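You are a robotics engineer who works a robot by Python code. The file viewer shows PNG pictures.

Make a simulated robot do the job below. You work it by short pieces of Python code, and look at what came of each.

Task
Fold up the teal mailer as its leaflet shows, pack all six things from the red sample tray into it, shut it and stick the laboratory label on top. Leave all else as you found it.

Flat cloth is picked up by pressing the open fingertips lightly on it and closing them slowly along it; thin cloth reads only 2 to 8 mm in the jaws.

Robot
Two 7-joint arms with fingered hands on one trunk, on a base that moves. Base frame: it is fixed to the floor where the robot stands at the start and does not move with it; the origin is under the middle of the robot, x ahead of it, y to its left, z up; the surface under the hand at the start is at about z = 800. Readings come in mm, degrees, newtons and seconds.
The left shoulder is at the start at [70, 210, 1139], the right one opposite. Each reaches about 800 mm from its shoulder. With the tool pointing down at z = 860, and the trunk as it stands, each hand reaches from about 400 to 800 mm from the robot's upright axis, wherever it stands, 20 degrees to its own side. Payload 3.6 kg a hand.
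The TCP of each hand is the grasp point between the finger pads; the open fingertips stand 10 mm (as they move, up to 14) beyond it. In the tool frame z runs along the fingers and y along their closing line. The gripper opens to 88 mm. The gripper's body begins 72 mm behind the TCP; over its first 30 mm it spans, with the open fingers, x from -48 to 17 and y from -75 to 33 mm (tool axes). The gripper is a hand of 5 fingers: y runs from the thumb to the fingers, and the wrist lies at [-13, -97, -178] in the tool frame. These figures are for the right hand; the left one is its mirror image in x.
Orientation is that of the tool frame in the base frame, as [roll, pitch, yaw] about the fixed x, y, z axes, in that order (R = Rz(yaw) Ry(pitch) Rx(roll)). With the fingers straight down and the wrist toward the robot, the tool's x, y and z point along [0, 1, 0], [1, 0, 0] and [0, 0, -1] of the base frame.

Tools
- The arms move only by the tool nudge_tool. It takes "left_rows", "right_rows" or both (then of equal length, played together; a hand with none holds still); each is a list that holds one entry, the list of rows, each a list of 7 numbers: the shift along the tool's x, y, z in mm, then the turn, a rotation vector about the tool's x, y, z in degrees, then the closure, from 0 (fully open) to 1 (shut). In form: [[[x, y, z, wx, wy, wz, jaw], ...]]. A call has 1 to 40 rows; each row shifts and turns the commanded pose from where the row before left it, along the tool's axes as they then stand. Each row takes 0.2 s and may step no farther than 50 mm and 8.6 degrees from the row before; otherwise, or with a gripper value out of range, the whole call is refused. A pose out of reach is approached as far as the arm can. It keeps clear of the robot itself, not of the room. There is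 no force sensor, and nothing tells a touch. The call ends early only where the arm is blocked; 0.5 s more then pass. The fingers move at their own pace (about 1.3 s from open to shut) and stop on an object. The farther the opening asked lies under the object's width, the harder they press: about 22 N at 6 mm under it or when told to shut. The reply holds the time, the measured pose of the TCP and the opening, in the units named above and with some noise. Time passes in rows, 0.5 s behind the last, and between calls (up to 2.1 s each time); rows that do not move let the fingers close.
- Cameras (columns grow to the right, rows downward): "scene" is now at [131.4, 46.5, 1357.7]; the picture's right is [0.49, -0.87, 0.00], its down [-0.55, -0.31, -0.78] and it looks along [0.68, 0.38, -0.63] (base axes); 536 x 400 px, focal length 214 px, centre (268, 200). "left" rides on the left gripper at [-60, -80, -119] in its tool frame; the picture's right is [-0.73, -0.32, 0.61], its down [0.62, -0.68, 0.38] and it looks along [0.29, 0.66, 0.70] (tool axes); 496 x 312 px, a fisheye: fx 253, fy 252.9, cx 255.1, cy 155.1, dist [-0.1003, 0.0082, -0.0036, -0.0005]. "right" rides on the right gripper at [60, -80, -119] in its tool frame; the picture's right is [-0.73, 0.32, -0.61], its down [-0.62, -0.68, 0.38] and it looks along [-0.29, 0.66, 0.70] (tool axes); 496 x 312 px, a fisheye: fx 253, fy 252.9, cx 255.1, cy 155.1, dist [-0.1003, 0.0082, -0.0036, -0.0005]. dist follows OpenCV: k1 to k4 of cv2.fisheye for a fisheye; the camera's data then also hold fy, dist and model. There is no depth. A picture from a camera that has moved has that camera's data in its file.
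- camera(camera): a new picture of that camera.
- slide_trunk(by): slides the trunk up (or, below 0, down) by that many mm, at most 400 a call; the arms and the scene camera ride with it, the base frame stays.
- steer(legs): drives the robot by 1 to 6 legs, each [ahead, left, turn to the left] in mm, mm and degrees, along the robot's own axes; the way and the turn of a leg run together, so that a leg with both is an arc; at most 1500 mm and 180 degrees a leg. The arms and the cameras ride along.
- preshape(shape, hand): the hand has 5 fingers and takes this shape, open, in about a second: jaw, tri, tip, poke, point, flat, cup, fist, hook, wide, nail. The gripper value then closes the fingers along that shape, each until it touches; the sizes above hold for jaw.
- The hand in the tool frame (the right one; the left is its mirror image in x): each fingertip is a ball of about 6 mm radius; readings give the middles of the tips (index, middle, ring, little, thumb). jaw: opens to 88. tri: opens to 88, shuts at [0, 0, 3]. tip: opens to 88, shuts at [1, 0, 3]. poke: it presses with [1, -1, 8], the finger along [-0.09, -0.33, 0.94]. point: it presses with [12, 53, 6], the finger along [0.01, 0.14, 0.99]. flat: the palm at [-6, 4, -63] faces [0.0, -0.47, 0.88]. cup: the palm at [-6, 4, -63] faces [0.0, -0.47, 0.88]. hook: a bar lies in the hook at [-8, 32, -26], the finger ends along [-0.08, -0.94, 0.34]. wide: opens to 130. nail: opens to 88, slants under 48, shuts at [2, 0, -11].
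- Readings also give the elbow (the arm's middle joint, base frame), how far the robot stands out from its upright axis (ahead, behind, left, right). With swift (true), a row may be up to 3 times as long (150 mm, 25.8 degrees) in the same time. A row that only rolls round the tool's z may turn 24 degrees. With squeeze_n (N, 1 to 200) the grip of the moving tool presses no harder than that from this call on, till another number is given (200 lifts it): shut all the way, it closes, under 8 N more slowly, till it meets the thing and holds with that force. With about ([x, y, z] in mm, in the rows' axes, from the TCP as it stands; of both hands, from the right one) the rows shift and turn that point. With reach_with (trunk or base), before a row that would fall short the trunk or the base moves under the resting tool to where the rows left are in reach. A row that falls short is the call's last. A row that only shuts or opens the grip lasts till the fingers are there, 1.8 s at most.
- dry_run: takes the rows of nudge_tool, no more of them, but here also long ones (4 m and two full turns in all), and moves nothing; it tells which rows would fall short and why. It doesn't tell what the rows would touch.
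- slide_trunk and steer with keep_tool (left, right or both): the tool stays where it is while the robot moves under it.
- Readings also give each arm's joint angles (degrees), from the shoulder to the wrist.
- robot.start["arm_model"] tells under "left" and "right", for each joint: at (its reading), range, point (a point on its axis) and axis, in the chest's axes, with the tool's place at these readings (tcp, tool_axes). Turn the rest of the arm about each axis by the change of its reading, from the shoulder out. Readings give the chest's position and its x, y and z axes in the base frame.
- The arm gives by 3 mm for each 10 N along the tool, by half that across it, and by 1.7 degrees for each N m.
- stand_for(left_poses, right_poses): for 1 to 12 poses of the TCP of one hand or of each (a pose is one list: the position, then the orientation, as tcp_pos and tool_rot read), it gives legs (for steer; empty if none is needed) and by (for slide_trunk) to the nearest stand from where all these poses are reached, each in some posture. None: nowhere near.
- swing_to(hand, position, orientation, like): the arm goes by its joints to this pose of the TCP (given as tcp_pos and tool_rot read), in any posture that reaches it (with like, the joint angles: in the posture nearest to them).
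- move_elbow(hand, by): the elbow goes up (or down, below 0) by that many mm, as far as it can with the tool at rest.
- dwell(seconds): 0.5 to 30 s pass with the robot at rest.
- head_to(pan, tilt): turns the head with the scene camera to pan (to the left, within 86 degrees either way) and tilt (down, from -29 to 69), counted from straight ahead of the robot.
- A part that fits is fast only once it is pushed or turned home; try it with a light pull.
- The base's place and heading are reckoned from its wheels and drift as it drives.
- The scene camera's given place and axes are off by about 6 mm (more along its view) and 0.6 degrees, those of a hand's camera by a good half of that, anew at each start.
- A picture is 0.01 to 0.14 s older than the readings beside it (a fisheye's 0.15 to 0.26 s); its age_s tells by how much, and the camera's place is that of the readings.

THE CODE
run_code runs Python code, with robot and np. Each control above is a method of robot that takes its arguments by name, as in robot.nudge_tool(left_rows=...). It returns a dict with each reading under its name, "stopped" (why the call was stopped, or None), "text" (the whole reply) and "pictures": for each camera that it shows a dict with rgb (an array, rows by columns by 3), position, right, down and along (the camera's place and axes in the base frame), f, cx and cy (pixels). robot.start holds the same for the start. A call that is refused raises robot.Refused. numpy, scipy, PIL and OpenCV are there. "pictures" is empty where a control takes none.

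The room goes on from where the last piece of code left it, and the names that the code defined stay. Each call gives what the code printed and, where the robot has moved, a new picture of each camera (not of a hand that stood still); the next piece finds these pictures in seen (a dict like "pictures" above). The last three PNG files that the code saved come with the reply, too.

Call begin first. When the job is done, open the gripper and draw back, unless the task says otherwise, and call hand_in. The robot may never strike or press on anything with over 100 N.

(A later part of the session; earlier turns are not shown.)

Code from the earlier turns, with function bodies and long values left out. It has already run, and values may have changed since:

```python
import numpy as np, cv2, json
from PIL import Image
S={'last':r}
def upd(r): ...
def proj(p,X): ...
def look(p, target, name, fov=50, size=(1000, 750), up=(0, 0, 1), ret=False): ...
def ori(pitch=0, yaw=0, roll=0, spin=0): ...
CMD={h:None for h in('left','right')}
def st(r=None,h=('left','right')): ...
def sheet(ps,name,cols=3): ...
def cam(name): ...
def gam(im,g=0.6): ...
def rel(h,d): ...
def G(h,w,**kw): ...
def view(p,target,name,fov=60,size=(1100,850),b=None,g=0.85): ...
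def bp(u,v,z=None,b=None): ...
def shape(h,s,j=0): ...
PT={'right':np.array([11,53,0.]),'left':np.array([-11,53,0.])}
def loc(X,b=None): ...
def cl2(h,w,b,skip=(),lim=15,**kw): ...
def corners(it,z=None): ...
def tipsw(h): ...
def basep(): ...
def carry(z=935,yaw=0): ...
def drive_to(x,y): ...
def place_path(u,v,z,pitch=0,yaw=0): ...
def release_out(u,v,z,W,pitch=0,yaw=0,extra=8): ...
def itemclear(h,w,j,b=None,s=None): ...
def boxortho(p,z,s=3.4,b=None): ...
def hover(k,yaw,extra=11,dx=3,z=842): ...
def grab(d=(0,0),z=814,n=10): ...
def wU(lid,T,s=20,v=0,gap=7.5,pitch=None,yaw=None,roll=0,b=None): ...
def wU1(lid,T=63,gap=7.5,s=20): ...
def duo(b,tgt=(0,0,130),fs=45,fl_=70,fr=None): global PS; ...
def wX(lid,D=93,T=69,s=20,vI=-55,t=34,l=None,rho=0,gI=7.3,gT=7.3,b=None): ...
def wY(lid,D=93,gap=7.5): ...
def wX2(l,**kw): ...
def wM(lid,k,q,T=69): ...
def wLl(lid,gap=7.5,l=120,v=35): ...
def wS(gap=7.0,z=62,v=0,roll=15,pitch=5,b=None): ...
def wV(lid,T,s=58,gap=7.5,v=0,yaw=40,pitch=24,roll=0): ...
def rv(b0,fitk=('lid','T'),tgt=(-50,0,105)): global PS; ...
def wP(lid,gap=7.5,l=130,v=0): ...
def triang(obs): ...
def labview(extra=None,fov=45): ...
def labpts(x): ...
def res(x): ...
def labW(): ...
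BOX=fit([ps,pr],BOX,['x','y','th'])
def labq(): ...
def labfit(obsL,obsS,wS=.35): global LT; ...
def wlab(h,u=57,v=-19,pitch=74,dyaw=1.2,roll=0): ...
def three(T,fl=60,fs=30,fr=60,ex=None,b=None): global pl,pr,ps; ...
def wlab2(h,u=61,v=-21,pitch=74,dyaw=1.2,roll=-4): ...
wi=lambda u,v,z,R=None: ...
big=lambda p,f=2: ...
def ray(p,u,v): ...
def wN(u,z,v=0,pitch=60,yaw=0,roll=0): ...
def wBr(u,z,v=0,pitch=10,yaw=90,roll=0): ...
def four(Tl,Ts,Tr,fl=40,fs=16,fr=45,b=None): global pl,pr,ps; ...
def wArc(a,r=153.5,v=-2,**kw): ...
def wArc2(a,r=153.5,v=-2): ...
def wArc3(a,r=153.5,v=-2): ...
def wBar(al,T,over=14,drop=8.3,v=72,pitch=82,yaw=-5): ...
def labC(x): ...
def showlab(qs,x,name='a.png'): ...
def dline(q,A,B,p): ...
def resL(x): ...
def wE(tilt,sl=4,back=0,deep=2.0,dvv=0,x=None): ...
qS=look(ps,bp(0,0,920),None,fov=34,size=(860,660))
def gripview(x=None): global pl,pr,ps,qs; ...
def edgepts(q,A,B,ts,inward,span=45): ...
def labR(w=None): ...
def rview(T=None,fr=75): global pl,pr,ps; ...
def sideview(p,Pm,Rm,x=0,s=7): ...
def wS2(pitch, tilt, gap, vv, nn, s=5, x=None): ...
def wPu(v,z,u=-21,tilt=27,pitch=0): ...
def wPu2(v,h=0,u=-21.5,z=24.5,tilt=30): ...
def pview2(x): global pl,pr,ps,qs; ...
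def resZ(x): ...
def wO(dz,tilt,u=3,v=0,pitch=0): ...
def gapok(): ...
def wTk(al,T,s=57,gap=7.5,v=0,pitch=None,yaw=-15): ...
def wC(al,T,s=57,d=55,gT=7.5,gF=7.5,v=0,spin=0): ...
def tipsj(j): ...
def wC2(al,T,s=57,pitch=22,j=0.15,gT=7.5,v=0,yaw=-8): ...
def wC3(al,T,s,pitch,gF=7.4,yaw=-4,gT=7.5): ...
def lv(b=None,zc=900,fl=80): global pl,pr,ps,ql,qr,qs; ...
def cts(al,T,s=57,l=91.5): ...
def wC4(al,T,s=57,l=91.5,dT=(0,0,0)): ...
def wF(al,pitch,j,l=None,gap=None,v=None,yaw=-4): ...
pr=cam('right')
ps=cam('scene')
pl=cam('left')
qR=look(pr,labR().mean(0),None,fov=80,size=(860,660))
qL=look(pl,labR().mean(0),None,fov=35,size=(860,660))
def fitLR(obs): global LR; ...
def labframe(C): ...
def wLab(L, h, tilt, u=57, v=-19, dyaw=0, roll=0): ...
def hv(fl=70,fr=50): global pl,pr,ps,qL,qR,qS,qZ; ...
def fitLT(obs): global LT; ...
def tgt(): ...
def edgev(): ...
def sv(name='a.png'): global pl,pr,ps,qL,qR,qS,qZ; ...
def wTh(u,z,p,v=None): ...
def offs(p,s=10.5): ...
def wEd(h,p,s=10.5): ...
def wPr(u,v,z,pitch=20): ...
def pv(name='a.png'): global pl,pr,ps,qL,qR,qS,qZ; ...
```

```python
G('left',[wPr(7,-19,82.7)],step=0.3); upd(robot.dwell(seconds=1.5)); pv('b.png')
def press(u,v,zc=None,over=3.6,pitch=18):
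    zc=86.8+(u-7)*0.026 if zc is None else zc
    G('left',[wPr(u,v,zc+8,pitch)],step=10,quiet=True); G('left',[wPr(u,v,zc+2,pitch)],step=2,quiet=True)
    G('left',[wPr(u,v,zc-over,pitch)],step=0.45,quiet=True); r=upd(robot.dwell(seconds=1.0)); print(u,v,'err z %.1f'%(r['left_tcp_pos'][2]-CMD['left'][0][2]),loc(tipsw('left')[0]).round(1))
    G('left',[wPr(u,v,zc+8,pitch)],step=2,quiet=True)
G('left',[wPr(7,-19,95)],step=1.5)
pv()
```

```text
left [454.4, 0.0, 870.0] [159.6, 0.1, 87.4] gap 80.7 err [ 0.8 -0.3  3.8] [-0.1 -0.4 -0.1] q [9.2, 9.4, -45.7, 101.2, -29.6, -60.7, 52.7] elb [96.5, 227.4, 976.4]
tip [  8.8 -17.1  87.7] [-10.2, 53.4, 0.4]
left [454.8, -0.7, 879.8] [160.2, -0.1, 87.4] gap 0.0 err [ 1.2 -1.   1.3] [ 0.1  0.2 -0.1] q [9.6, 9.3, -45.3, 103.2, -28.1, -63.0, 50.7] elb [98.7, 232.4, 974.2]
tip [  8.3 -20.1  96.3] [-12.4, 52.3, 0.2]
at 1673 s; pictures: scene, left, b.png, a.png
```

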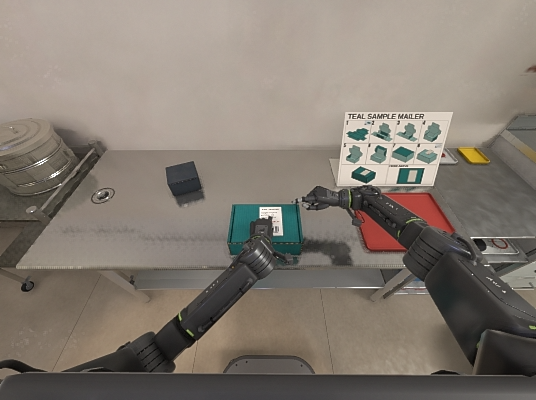

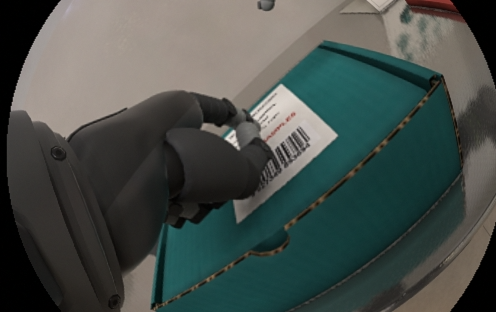

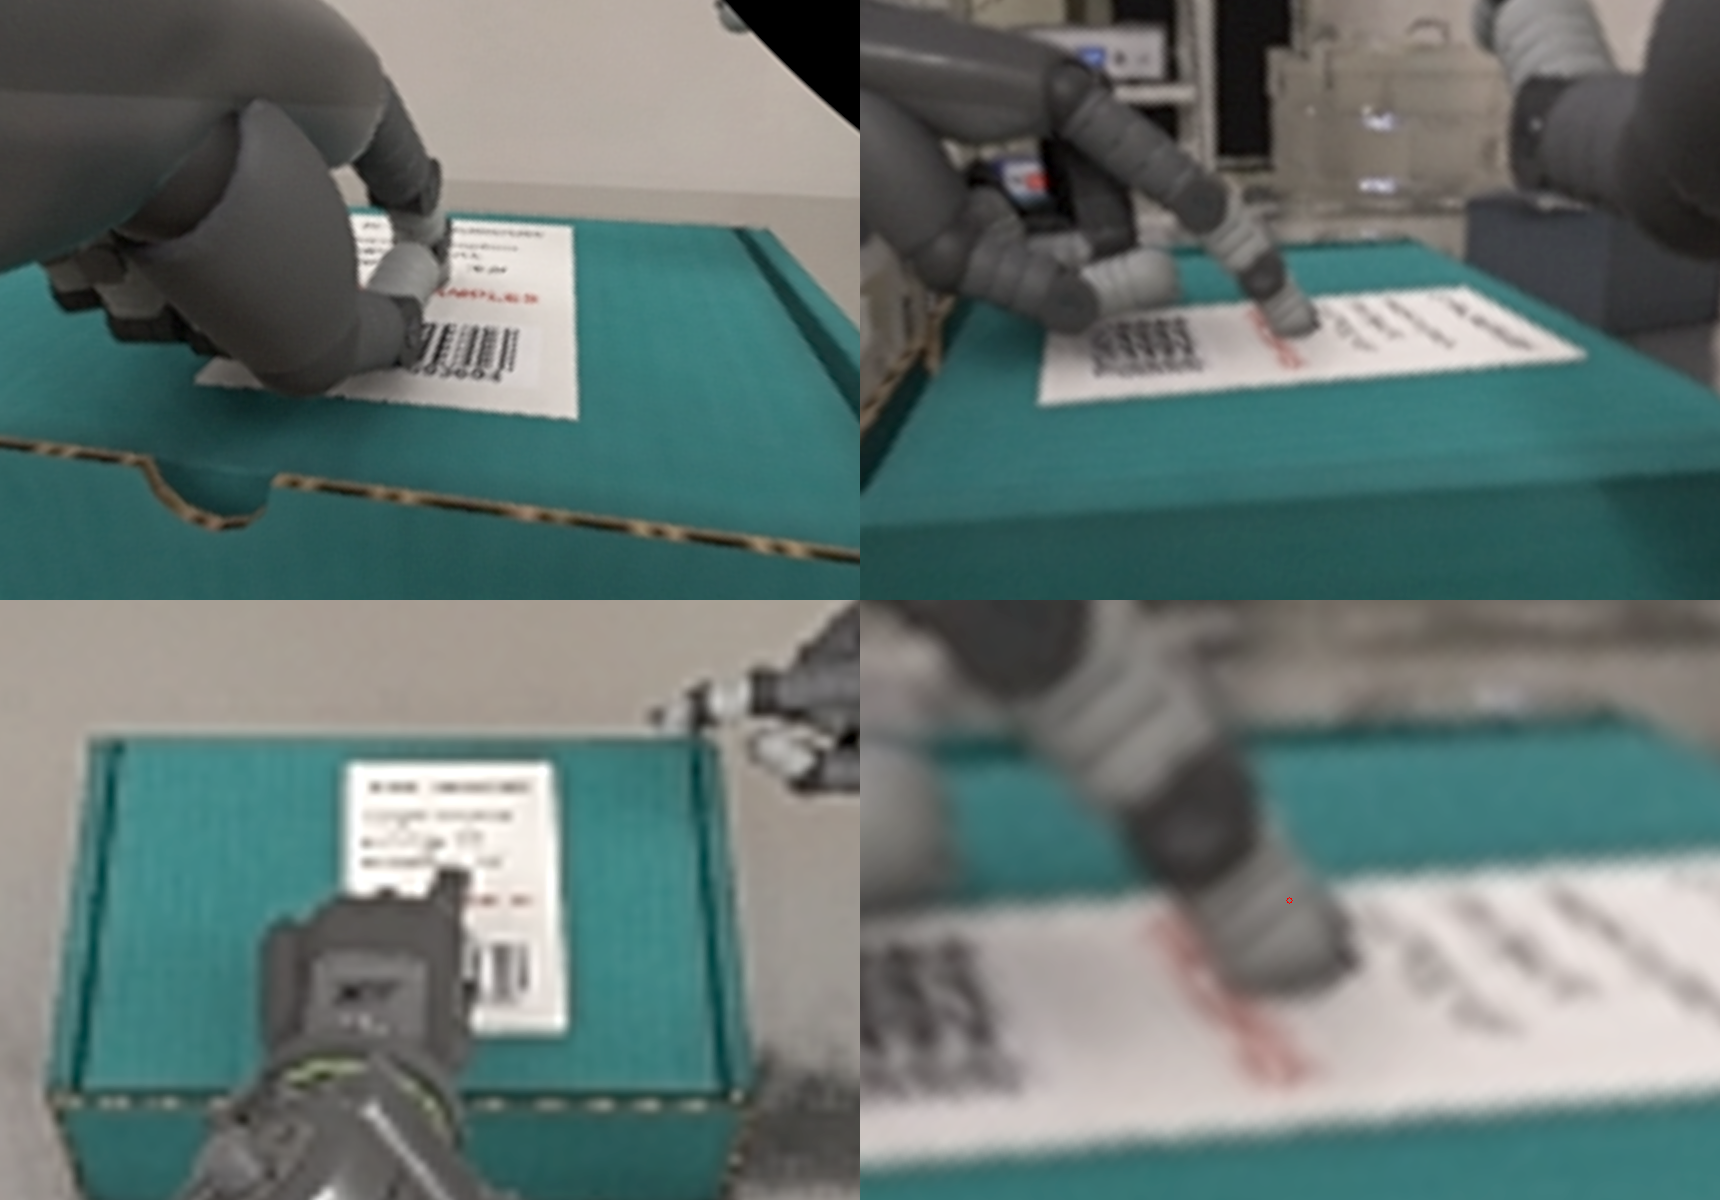

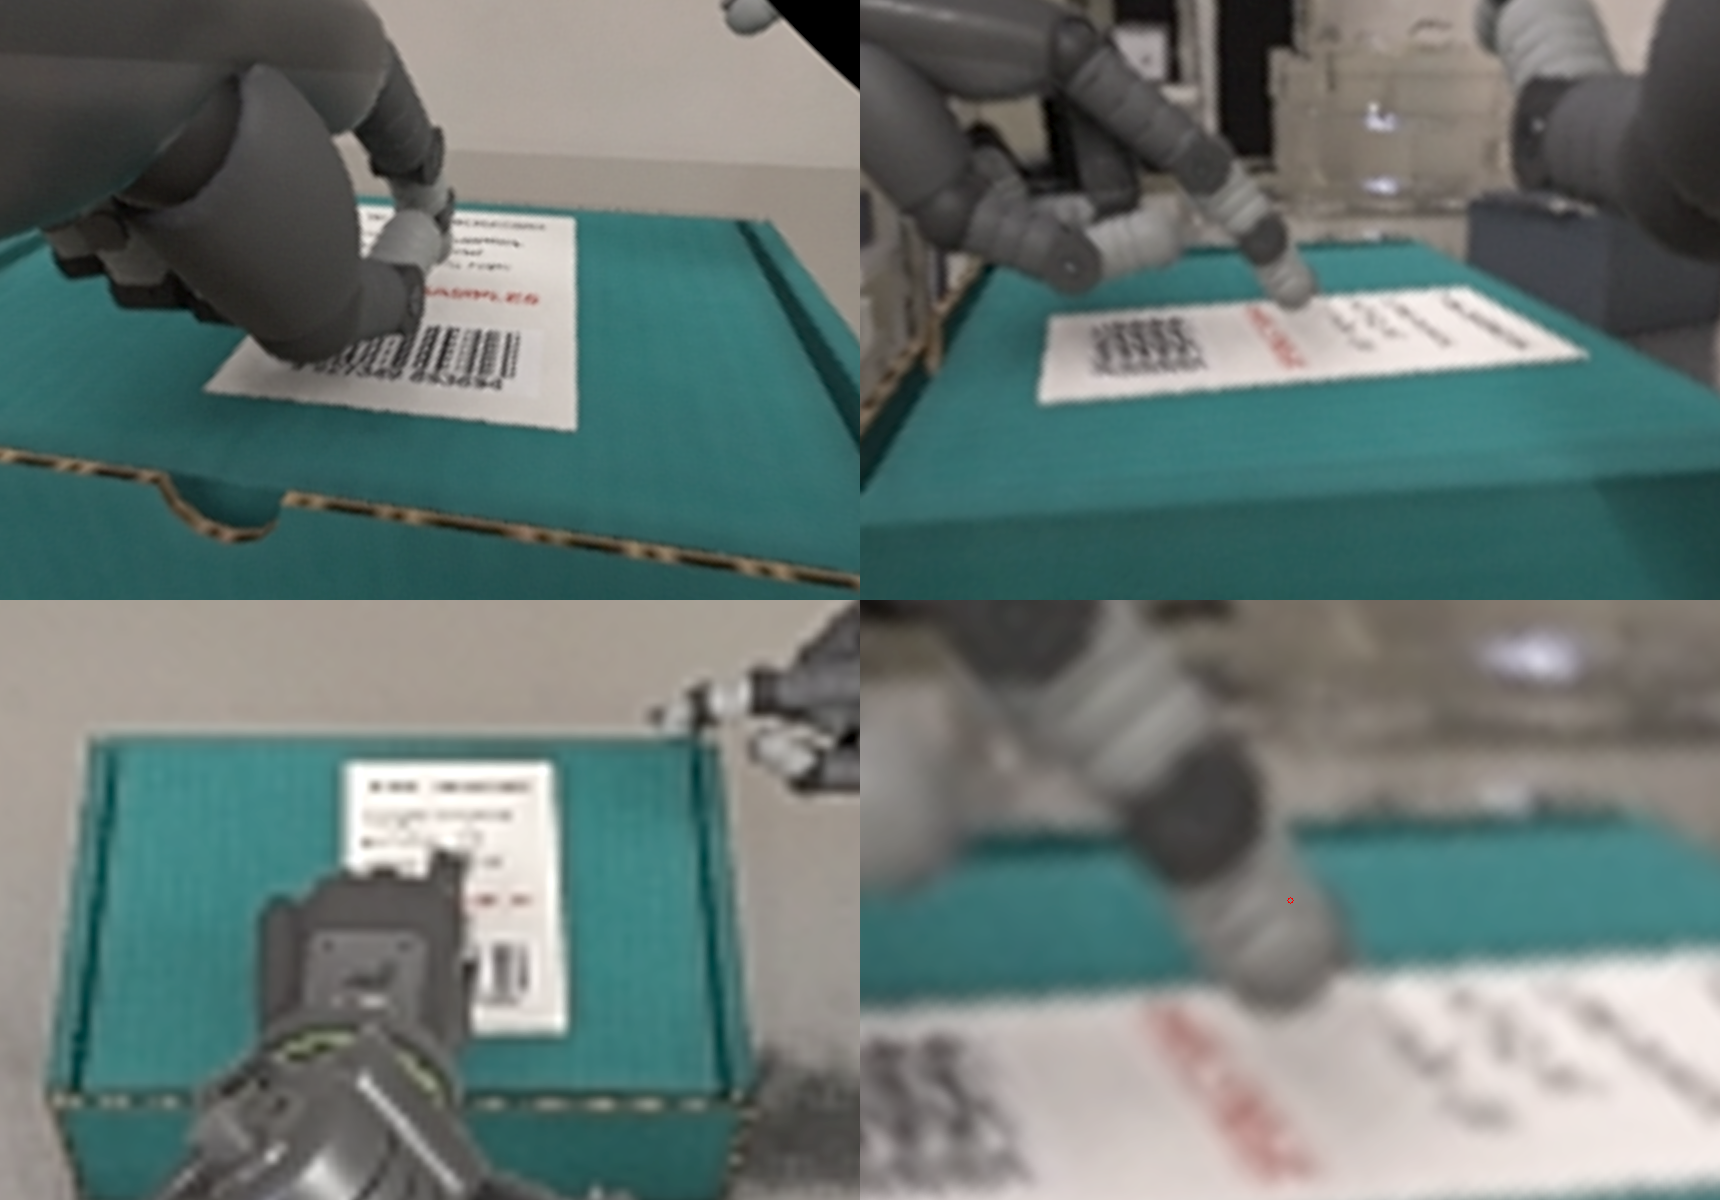

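```python
pts=[(50,5),(50,-19),(50,-43),(7,-43),(-36,-43),(-36,-19),(-36,5),(7,5)]
for u,v in pts: print(u,v,cl2('left',wPr(u,v,86.8+(u-7)*.026-1,17),BOX,s='point',lim=8)[:4])
G('left',[wPr(u,v,85,17) for u,v in pts],dry=True)
for u,v in pts[:4]: press(u,v,pitch=17)
pv()
```

```text
50 5 [(-2.5, 'lid', 'f0'), (4.7, 'lid', 'th')]
50 -19 [(-2.5, 'lid', 'f0'), (4.7, 'lid', 'th')]
50 -43 [(-2.5, 'lid', 'f0'), (4.7, 'lid', 'th')]
7 -43 [(-2.5, 'lid', 'f0'), (4.8, 'lid', 'th')]
-36 -43 [(-2.5, 'lid', 'f0'), (1.9, 'F', 'th')]
-36 -19 [(-2.5, 'lid', 'f0'), (1.9, 'F', 'th')]
-36 5 [(-2.5, 'lid', 'f0'), (2.8, 'F', 'th')]
7 5 [(-2.5, 'lid', 'f0'), (4.8, 'lid', 'th')]
12 rows: ['every row is in reach']
50 5 err z 4.2 [51.7  4.5 88.9]
50 -19 err z 2.0 [ 52.5 -19.8  87.4]
50 -43 err z 2.6 [ 51.7 -43.   88.9]
7 -43 err z 2.2 [ 11.  -42.   86.3]
tip [  9.  -41.8  95.5] [-11.0, 51.9, 0.1]
at 1704 s; pictures: scene, left, a.png
```

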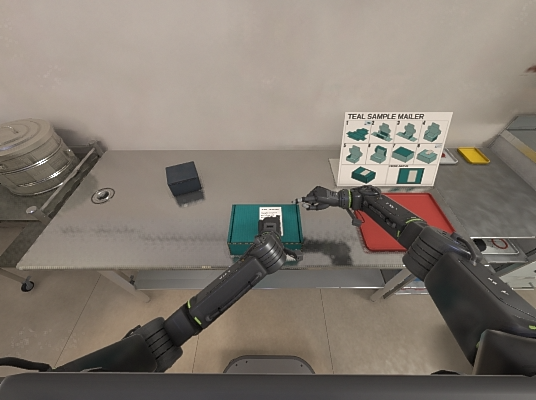

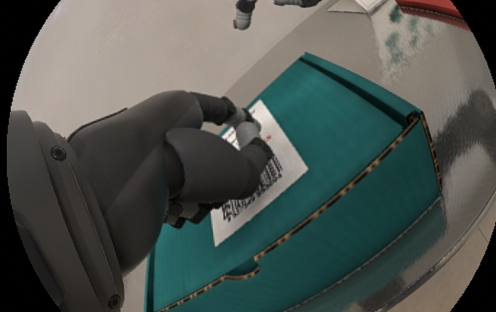

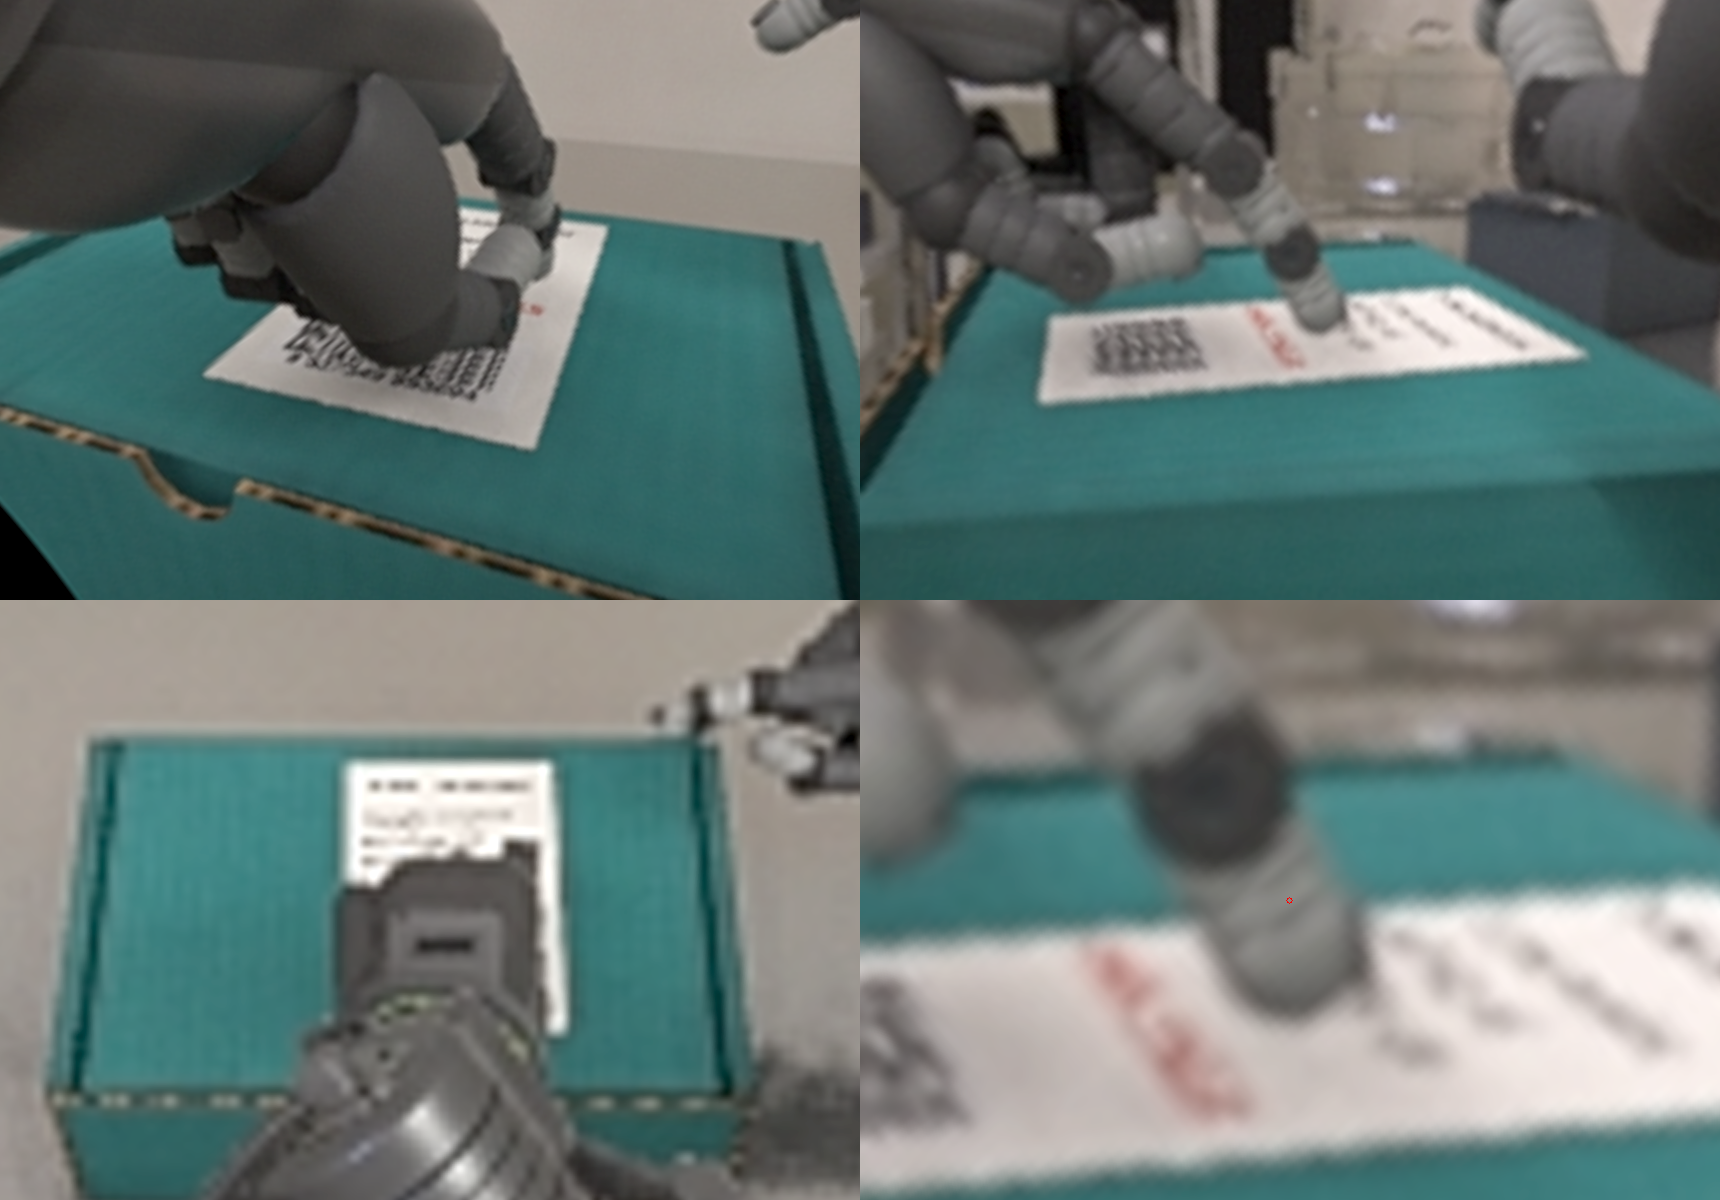

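```python
G('left',[wPr(u,v,85,13) for u,v in pts[4:]],dry=True)
for u,v in pts[4:]: press(u,v,pitch=13)
pv()
```

```text
6 rows: ['every row is in reach']
-36 -43 err z 2.4 [-33.4 -43.5  85.5]
-36 -19 err z 5.0 [-33.6 -18.   88.5]
-36 5 err z 3.2 [-33.7   5.9  87.3]
7 5 err z 3.8 [10.9  6.5 87.1]
tip [ 8.4  5.1 98.2] [-12.2, 51.8, -0.2]
at 1736 s; pictures: scene, left, a.png
```

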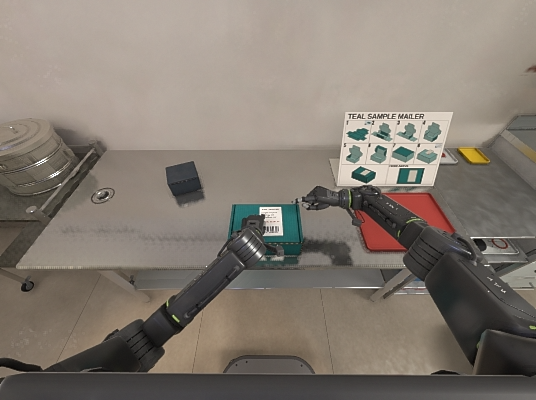

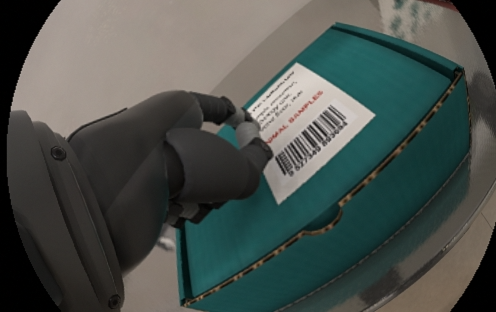

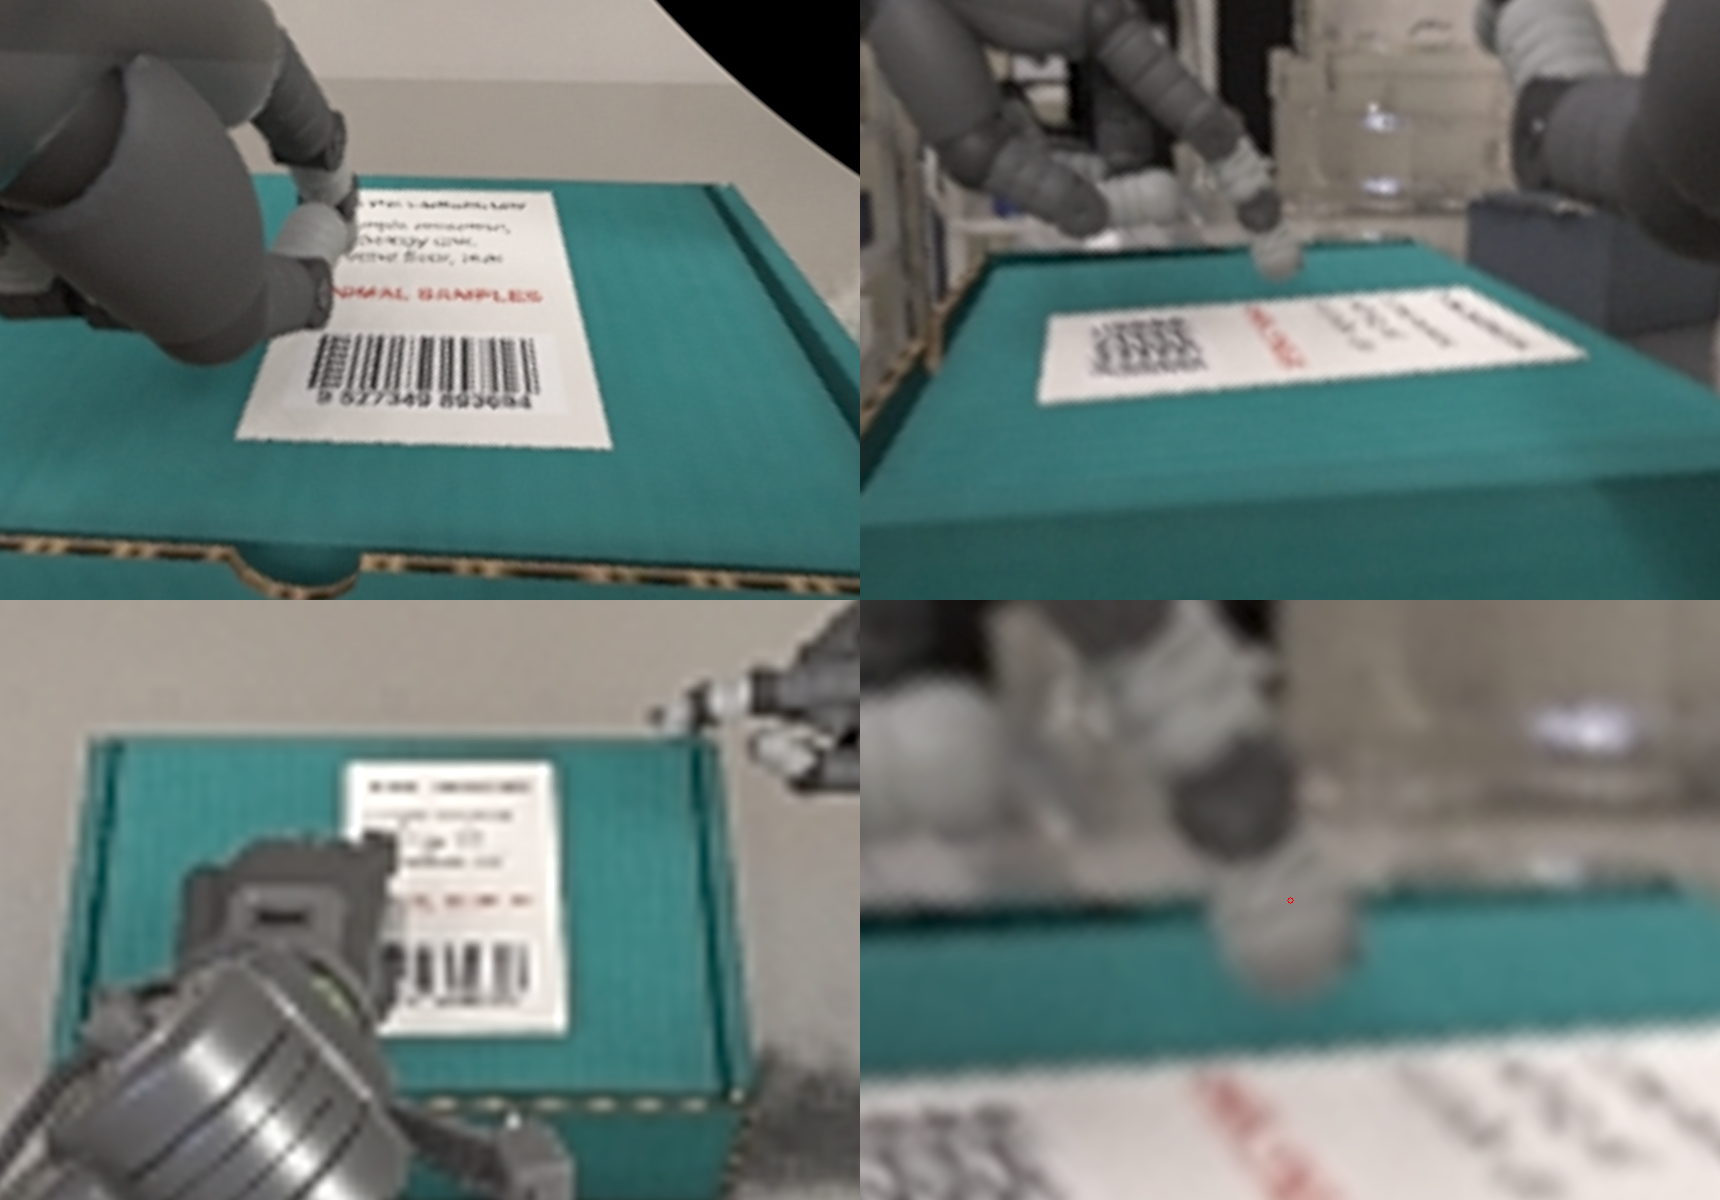

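```python
pr0=cam('right'); ps0=cam('scene')
G('left',[wPr(12,-19,96,14)],step=8,quiet=True); G('left',[wPr(12,-19,88.5,14)],step=1.5,quiet=True); G('left',[wPr(12,-19,85.3,14)],step=.4); upd(robot.dwell(seconds=0.6))
pr1=cam('right'); print(loc(tipsw('left')[0]))
G('left',[wPr(4,-19,85.1,14)],step=.6); upd(robot.dwell(seconds=0.6)); pr2=cam('right'); print(loc(tipsw('left')[0]),S['last']['left_fingertips'][0])
G('left',[wPr(4,-19,97,14)],step=2,quiet=True); upd(robot.dwell(seconds=0.6)); pr3=cam('right')
ims=[]
for p in (pr0,pr1,pr2,pr3):
    p=dict(pr0,rgb=p['rgb']); im=gam(look(p,bp(0,-40,885),None,fov=66,size=(1700,330))['rgb'],.75).copy()
    for x in range(100,1700,100): cv2.line(im,(x,0),(x,330),(255,255,0),1)
    ims.append(im)
sheet(ims,'a.png',1)
```

```text
left [457.7, -0.9, 877.3] [166.3, 0.0, 87.3] gap 80.5 err [ 0.6 -1.4  3.3] [ 0.   0.3 -0.2] q [15.0, 10.5, -47.3, 101.8, -19.2, -69.0, 50.0] elb [126.7, 235.5, 984.7]
[ 13.5 -19.6  87.9]
left [448.9, 0.7, 876.8] [166.3, 0.0, 87.3] gap 0.0 err [-0.2  0.4  3. ] [ 0.   0.3 -0.2] q [13.7, 11.0, -47.5, 103.3, -20.0, -69.3, 50.3] elb [118.9, 234.9, 982.6]
[  4.6 -18.5  87.6] [-11.7, 52.9, 0.6]
at 1747 s; pictures: scene, left, a.png
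```

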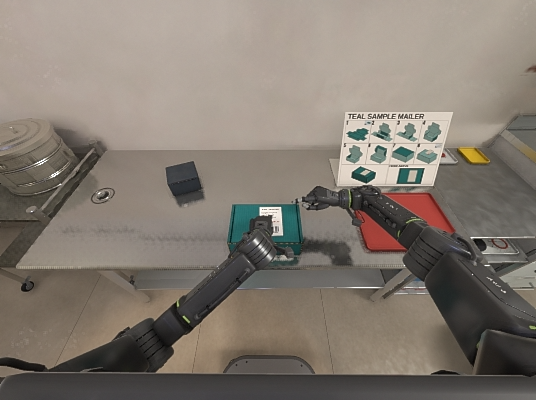

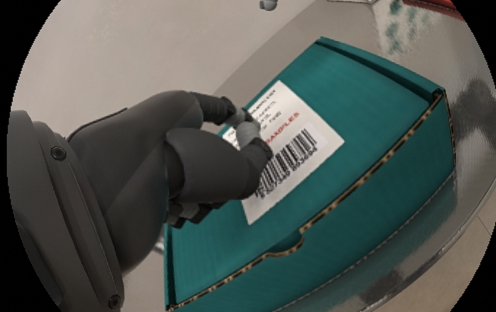

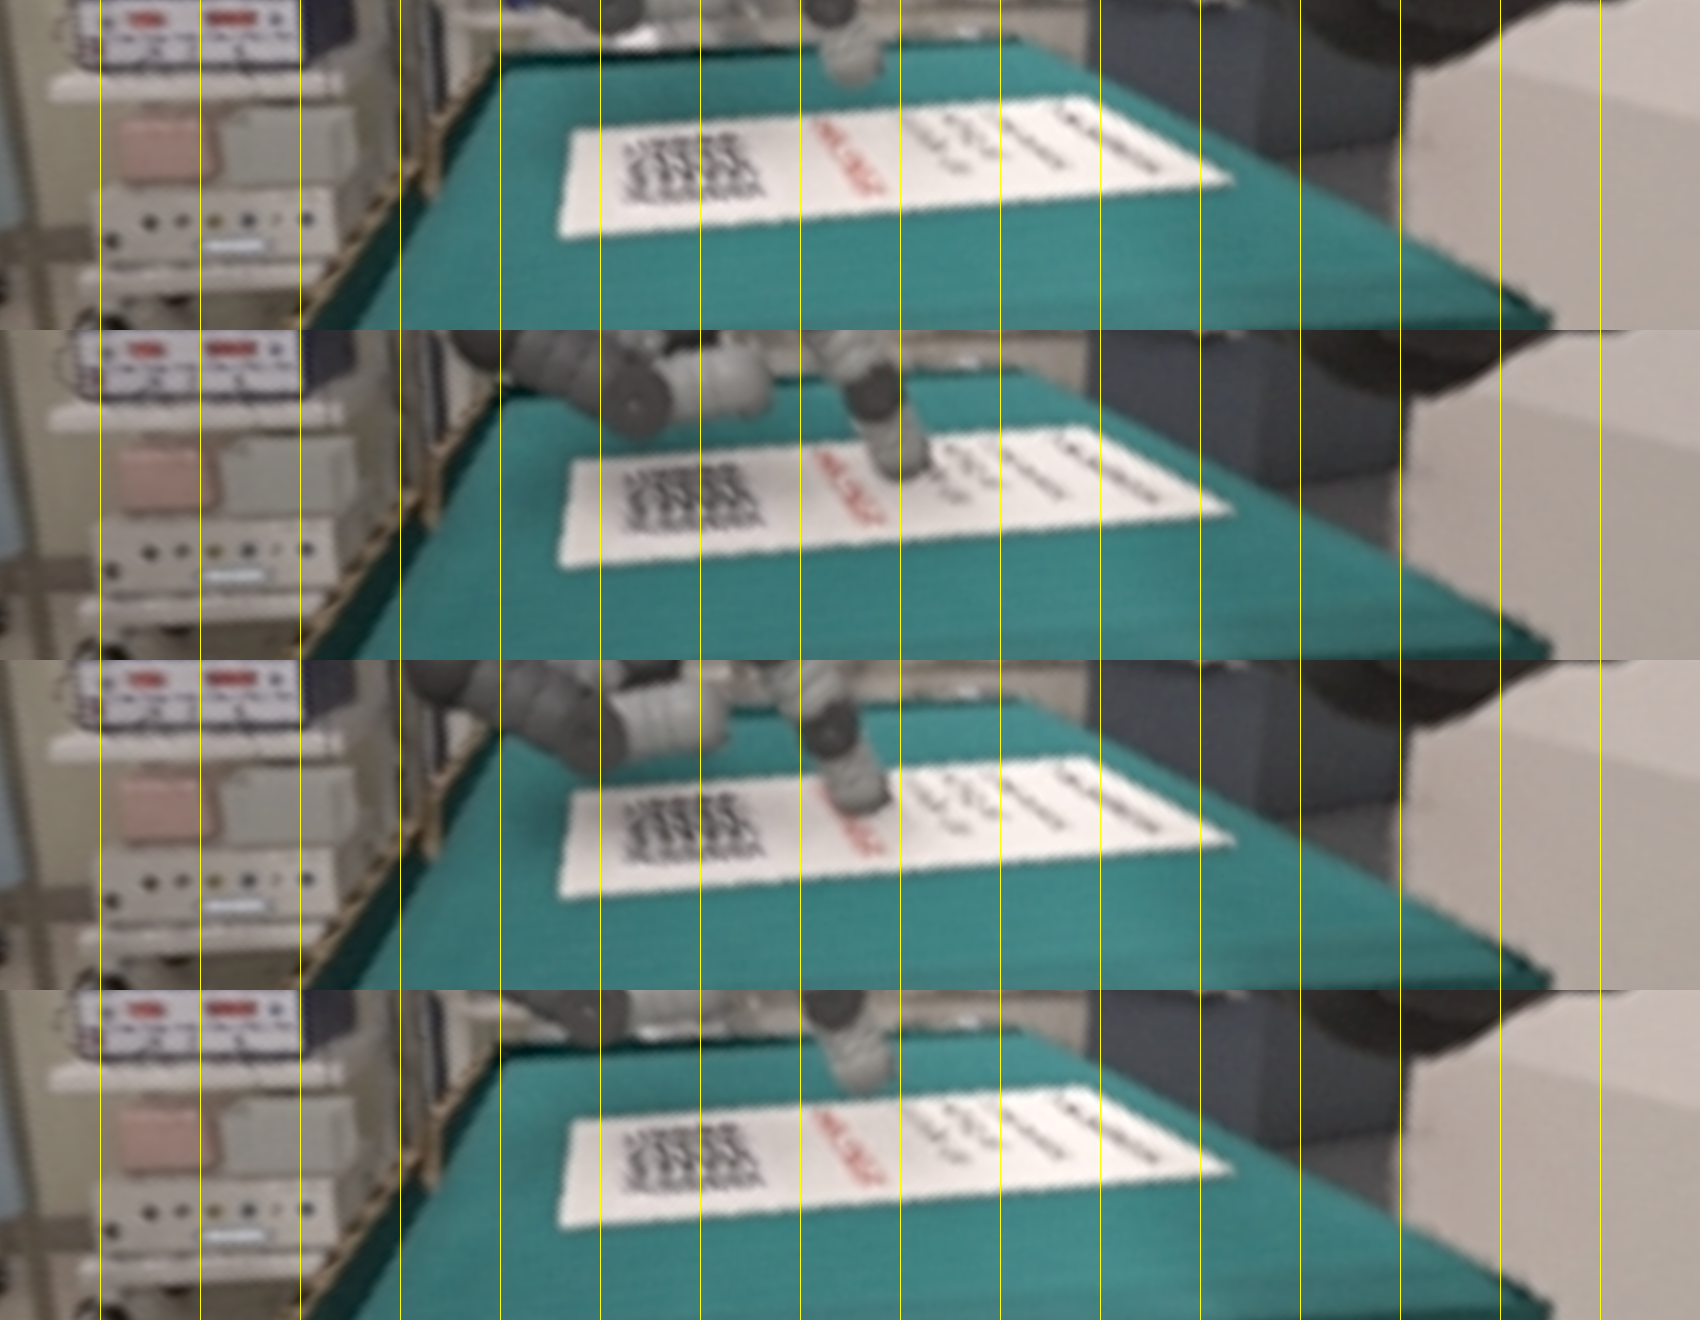

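```python
pr0=cam('right')
G('left',[wPr(12,-19,96,14)],step=8,quiet=True); G('left',[wPr(12,-19,88.5,14)],step=1.5,quiet=True); G('left',[wPr(12,-19,83.6,14)],step=.4); upd(robot.dwell(seconds=0.6))
pr1=cam('right'); print(loc(tipsw('left')[0]),S['last']['left_fingertips'][0])
G('left',[wPr(4,-19,83.4,14)],step=.6); upd(robot.dwell(seconds=0.6)); pr2=cam('right'); print(loc(tipsw('left')[0]),S['last']['left_fingertips'][0])
G('left',[wPr(4,-19,97,14)],step=1.5,quiet=True); upd(robot.dwell(seconds=0.6)); pr3=cam('right')
def cmp4(ps_):
    ims=[]
    for p in ps_:
        p=dict(ps_[0],rgb=p['rgb']); im=gam(look(p,bp(0,-40,885),None,fov=66,size=(1700,330))['rgb'],.75).copy()
        for x in range(100,1700,100): cv2.line(im,(x,0),(x,330),(255,255,0),1)
        ims.append(im)
    sheet(ims,'a.png',1)
cmp4([pr0,pr1,pr2,pr3])
```

```text
left [457.7, 0.7, 874.9] [165.9, 0.0, 87.3] gap 80.5 err [0.6 0.2 2.6] [-0.  -0.1 -0.2] q [14.5, 10.3, -46.9, 101.3, -19.8, -68.0, 50.0] elb [127.2, 233.7, 984.4]
[ 13.1 -17.2  88.1] [-11.2, 53.0, -1.5]
left [450.9, 2.1, 876.0] [165.8, 0.0, 87.4] gap 80.5 err [1.8 1.8 3.9] [-0.  -0.2 -0.1] q [13.3, 10.9, -47.1, 103.0, -20.5, -68.4, 50.2] elb [118.3, 237.9, 979.9]
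[  5.6 -16.9  86.4] [-12.1, 51.7, 0.2]
at 1759 s; pictures: scene, left, a.png
```

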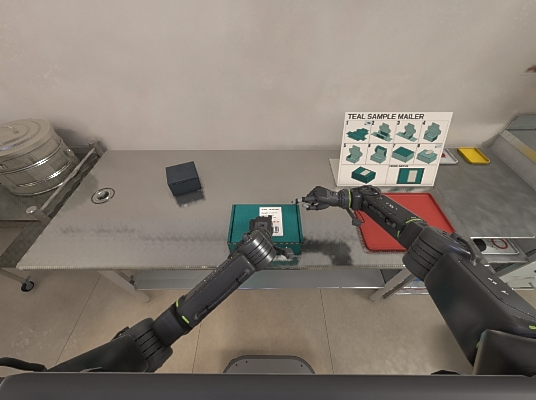

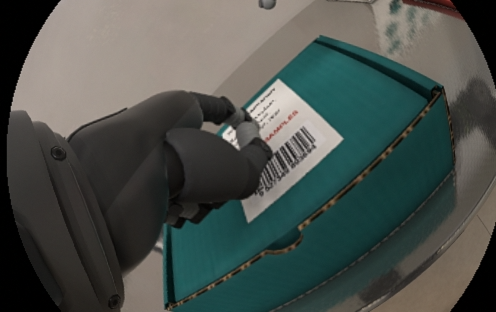

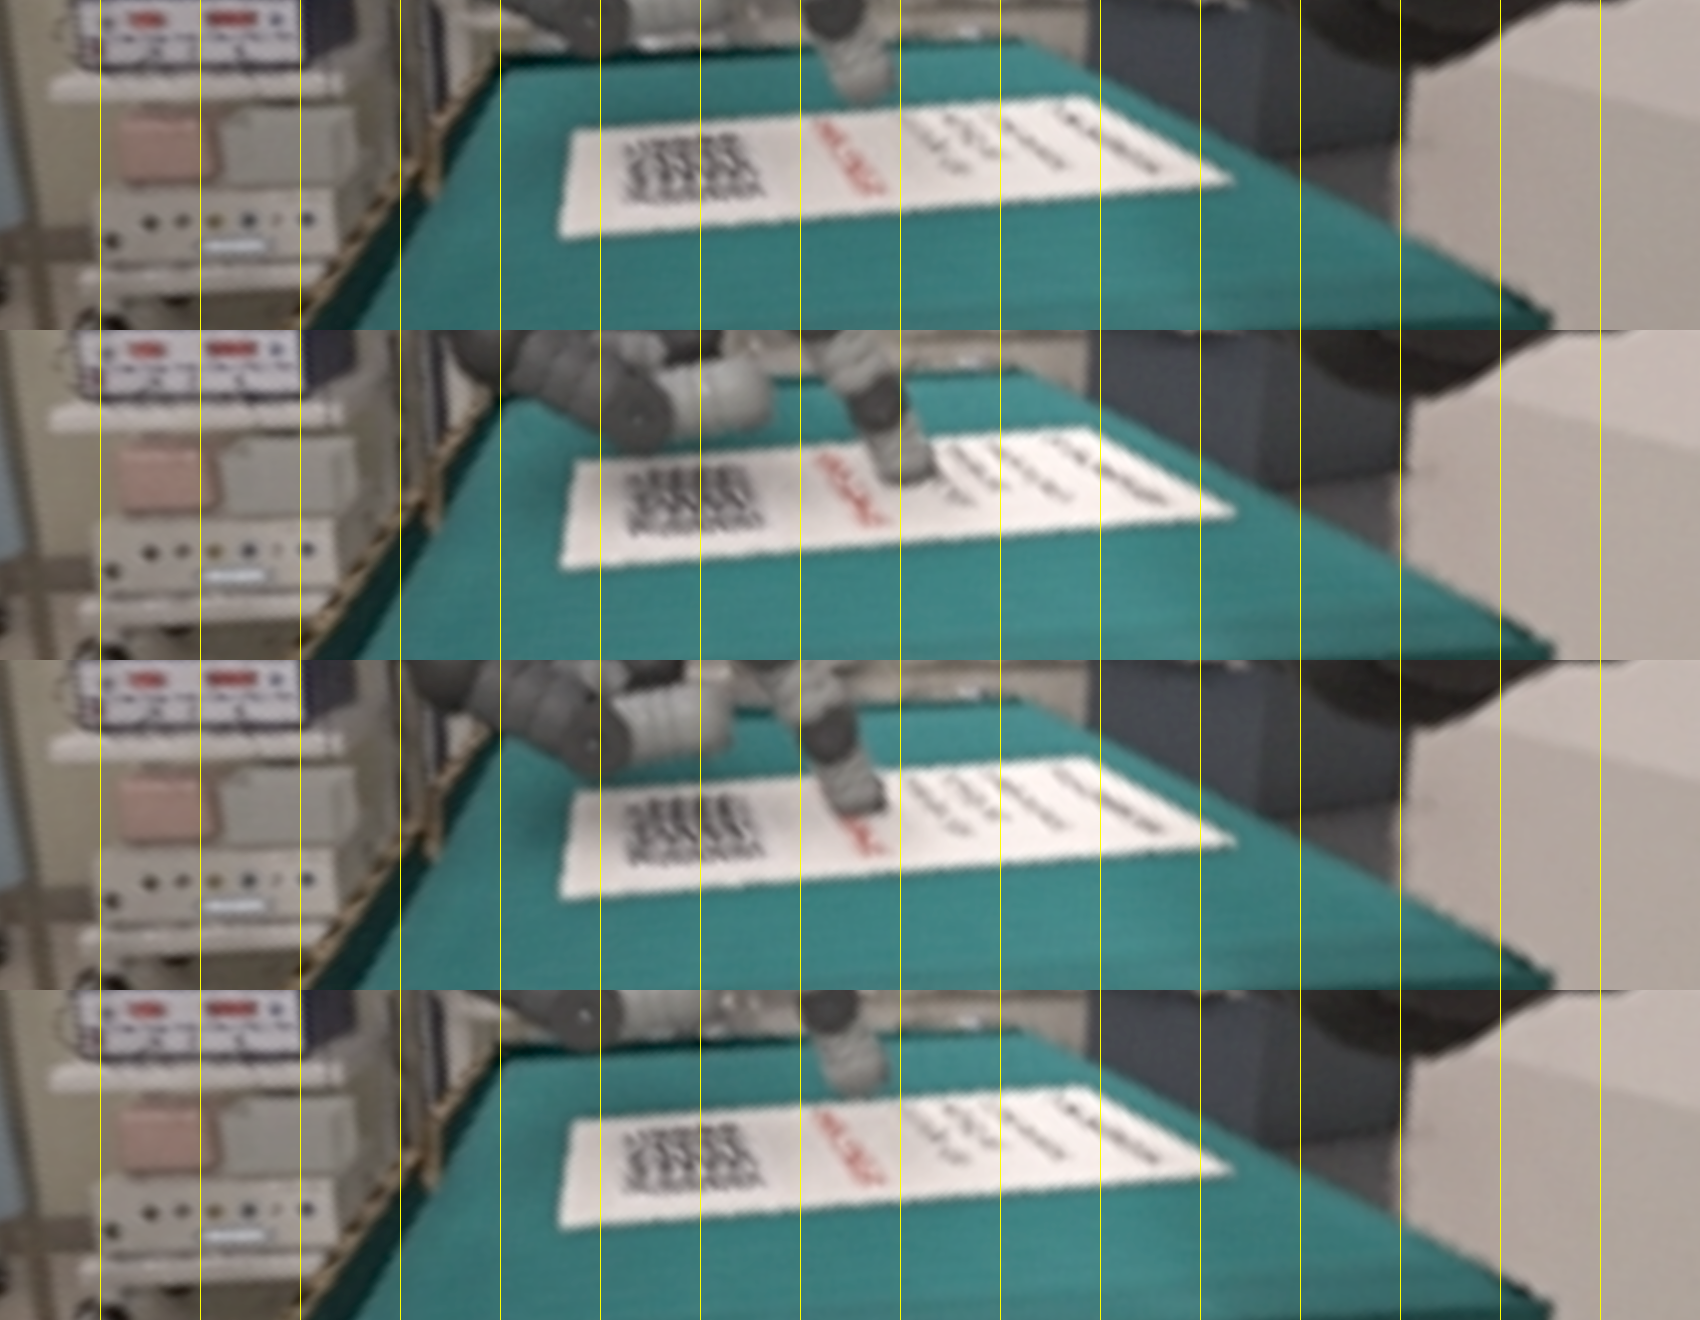

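```python
G('left',[wPr(0,-15,150,18)],step=12,ang=3)
G('left',[(np.array([400,130,985.]),ori(35,-12)),(np.array([370,240,990.]),ori(40,-5))],step=20,ang=4)
G('right',[(np.array([510,-170,965.]),ori(38,78)),(np.array([420,-260,1000.]),ori(30,50))],step=20,ang=4)
shape('left','jaw',0); shape('right','jaw',0)
ps=cam('scene'); pl=cam('left'); pr=cam('right')
sheet([view(ps,bp(0,0,860),None,fov=30,size=(860,660)),view(pl,bp(0,0,860),None,fov=50,size=(860,660),g=.7),view(pr,bp(0,0,860),None,fov=50,size=(860,660),g=.7),boxortho(ps,884,s=3.18)[:660,:860] if False else np.zeros((660,860,3),np.uint8)],'a.png',2)
Image.fromarray(boxortho(ps,884)).save('b.png')
```

```text
left [445.8, 6.0, 935.7] [162.1, 0.0, 87.3] gap 80.5 err [-0.2  1.9  0.5] [ 0.   0.1 -0.2] q [14.5, 11.9, -47.0, 113.3, -20.8, -75.7, 47.4] elb [124.0, 244.6, 984.8]
left [368.5, 240.7, 991.1] [140.2, 0.2, 84.9] gap 80.5 err [-1.5  0.7  1.1] [-0.2  0.2 -0.1] q [-34.5, 48.5, -4.2, 138.3, -30.7, -33.6, 69.6] elb [-63.1, 431.2, 1089.3]
right [421.0, -258.1, 997.9] [149.9, -0.3, 140.1] gap 80.6 err [ 1.   1.9 -2.1] [0.3 0.2 0.1] q [38.0, 81.9, -66.2, 112.5, -21.4, 16.2, 87.1] elb [83.8, -519.5, 1228.9]
left jaw [[-4.9, 48.8, 1.8], [9.6, 50.3, 3.1], [23.4, 49.6, -0.4], [35.7, 45.5, -14.7], [-0.6, -50.0, 0.6]] None
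right jaw [[4.6, 49.2, 1.7], [-8.8, 50.3, 3.2], [-23.5, 49.9, 0.2], [-35.4, 48.4, -16.7], [0.7, -49.7, 0.9]] None
at 1772 s; pictures: scene, right, left, a.png, b.png
```

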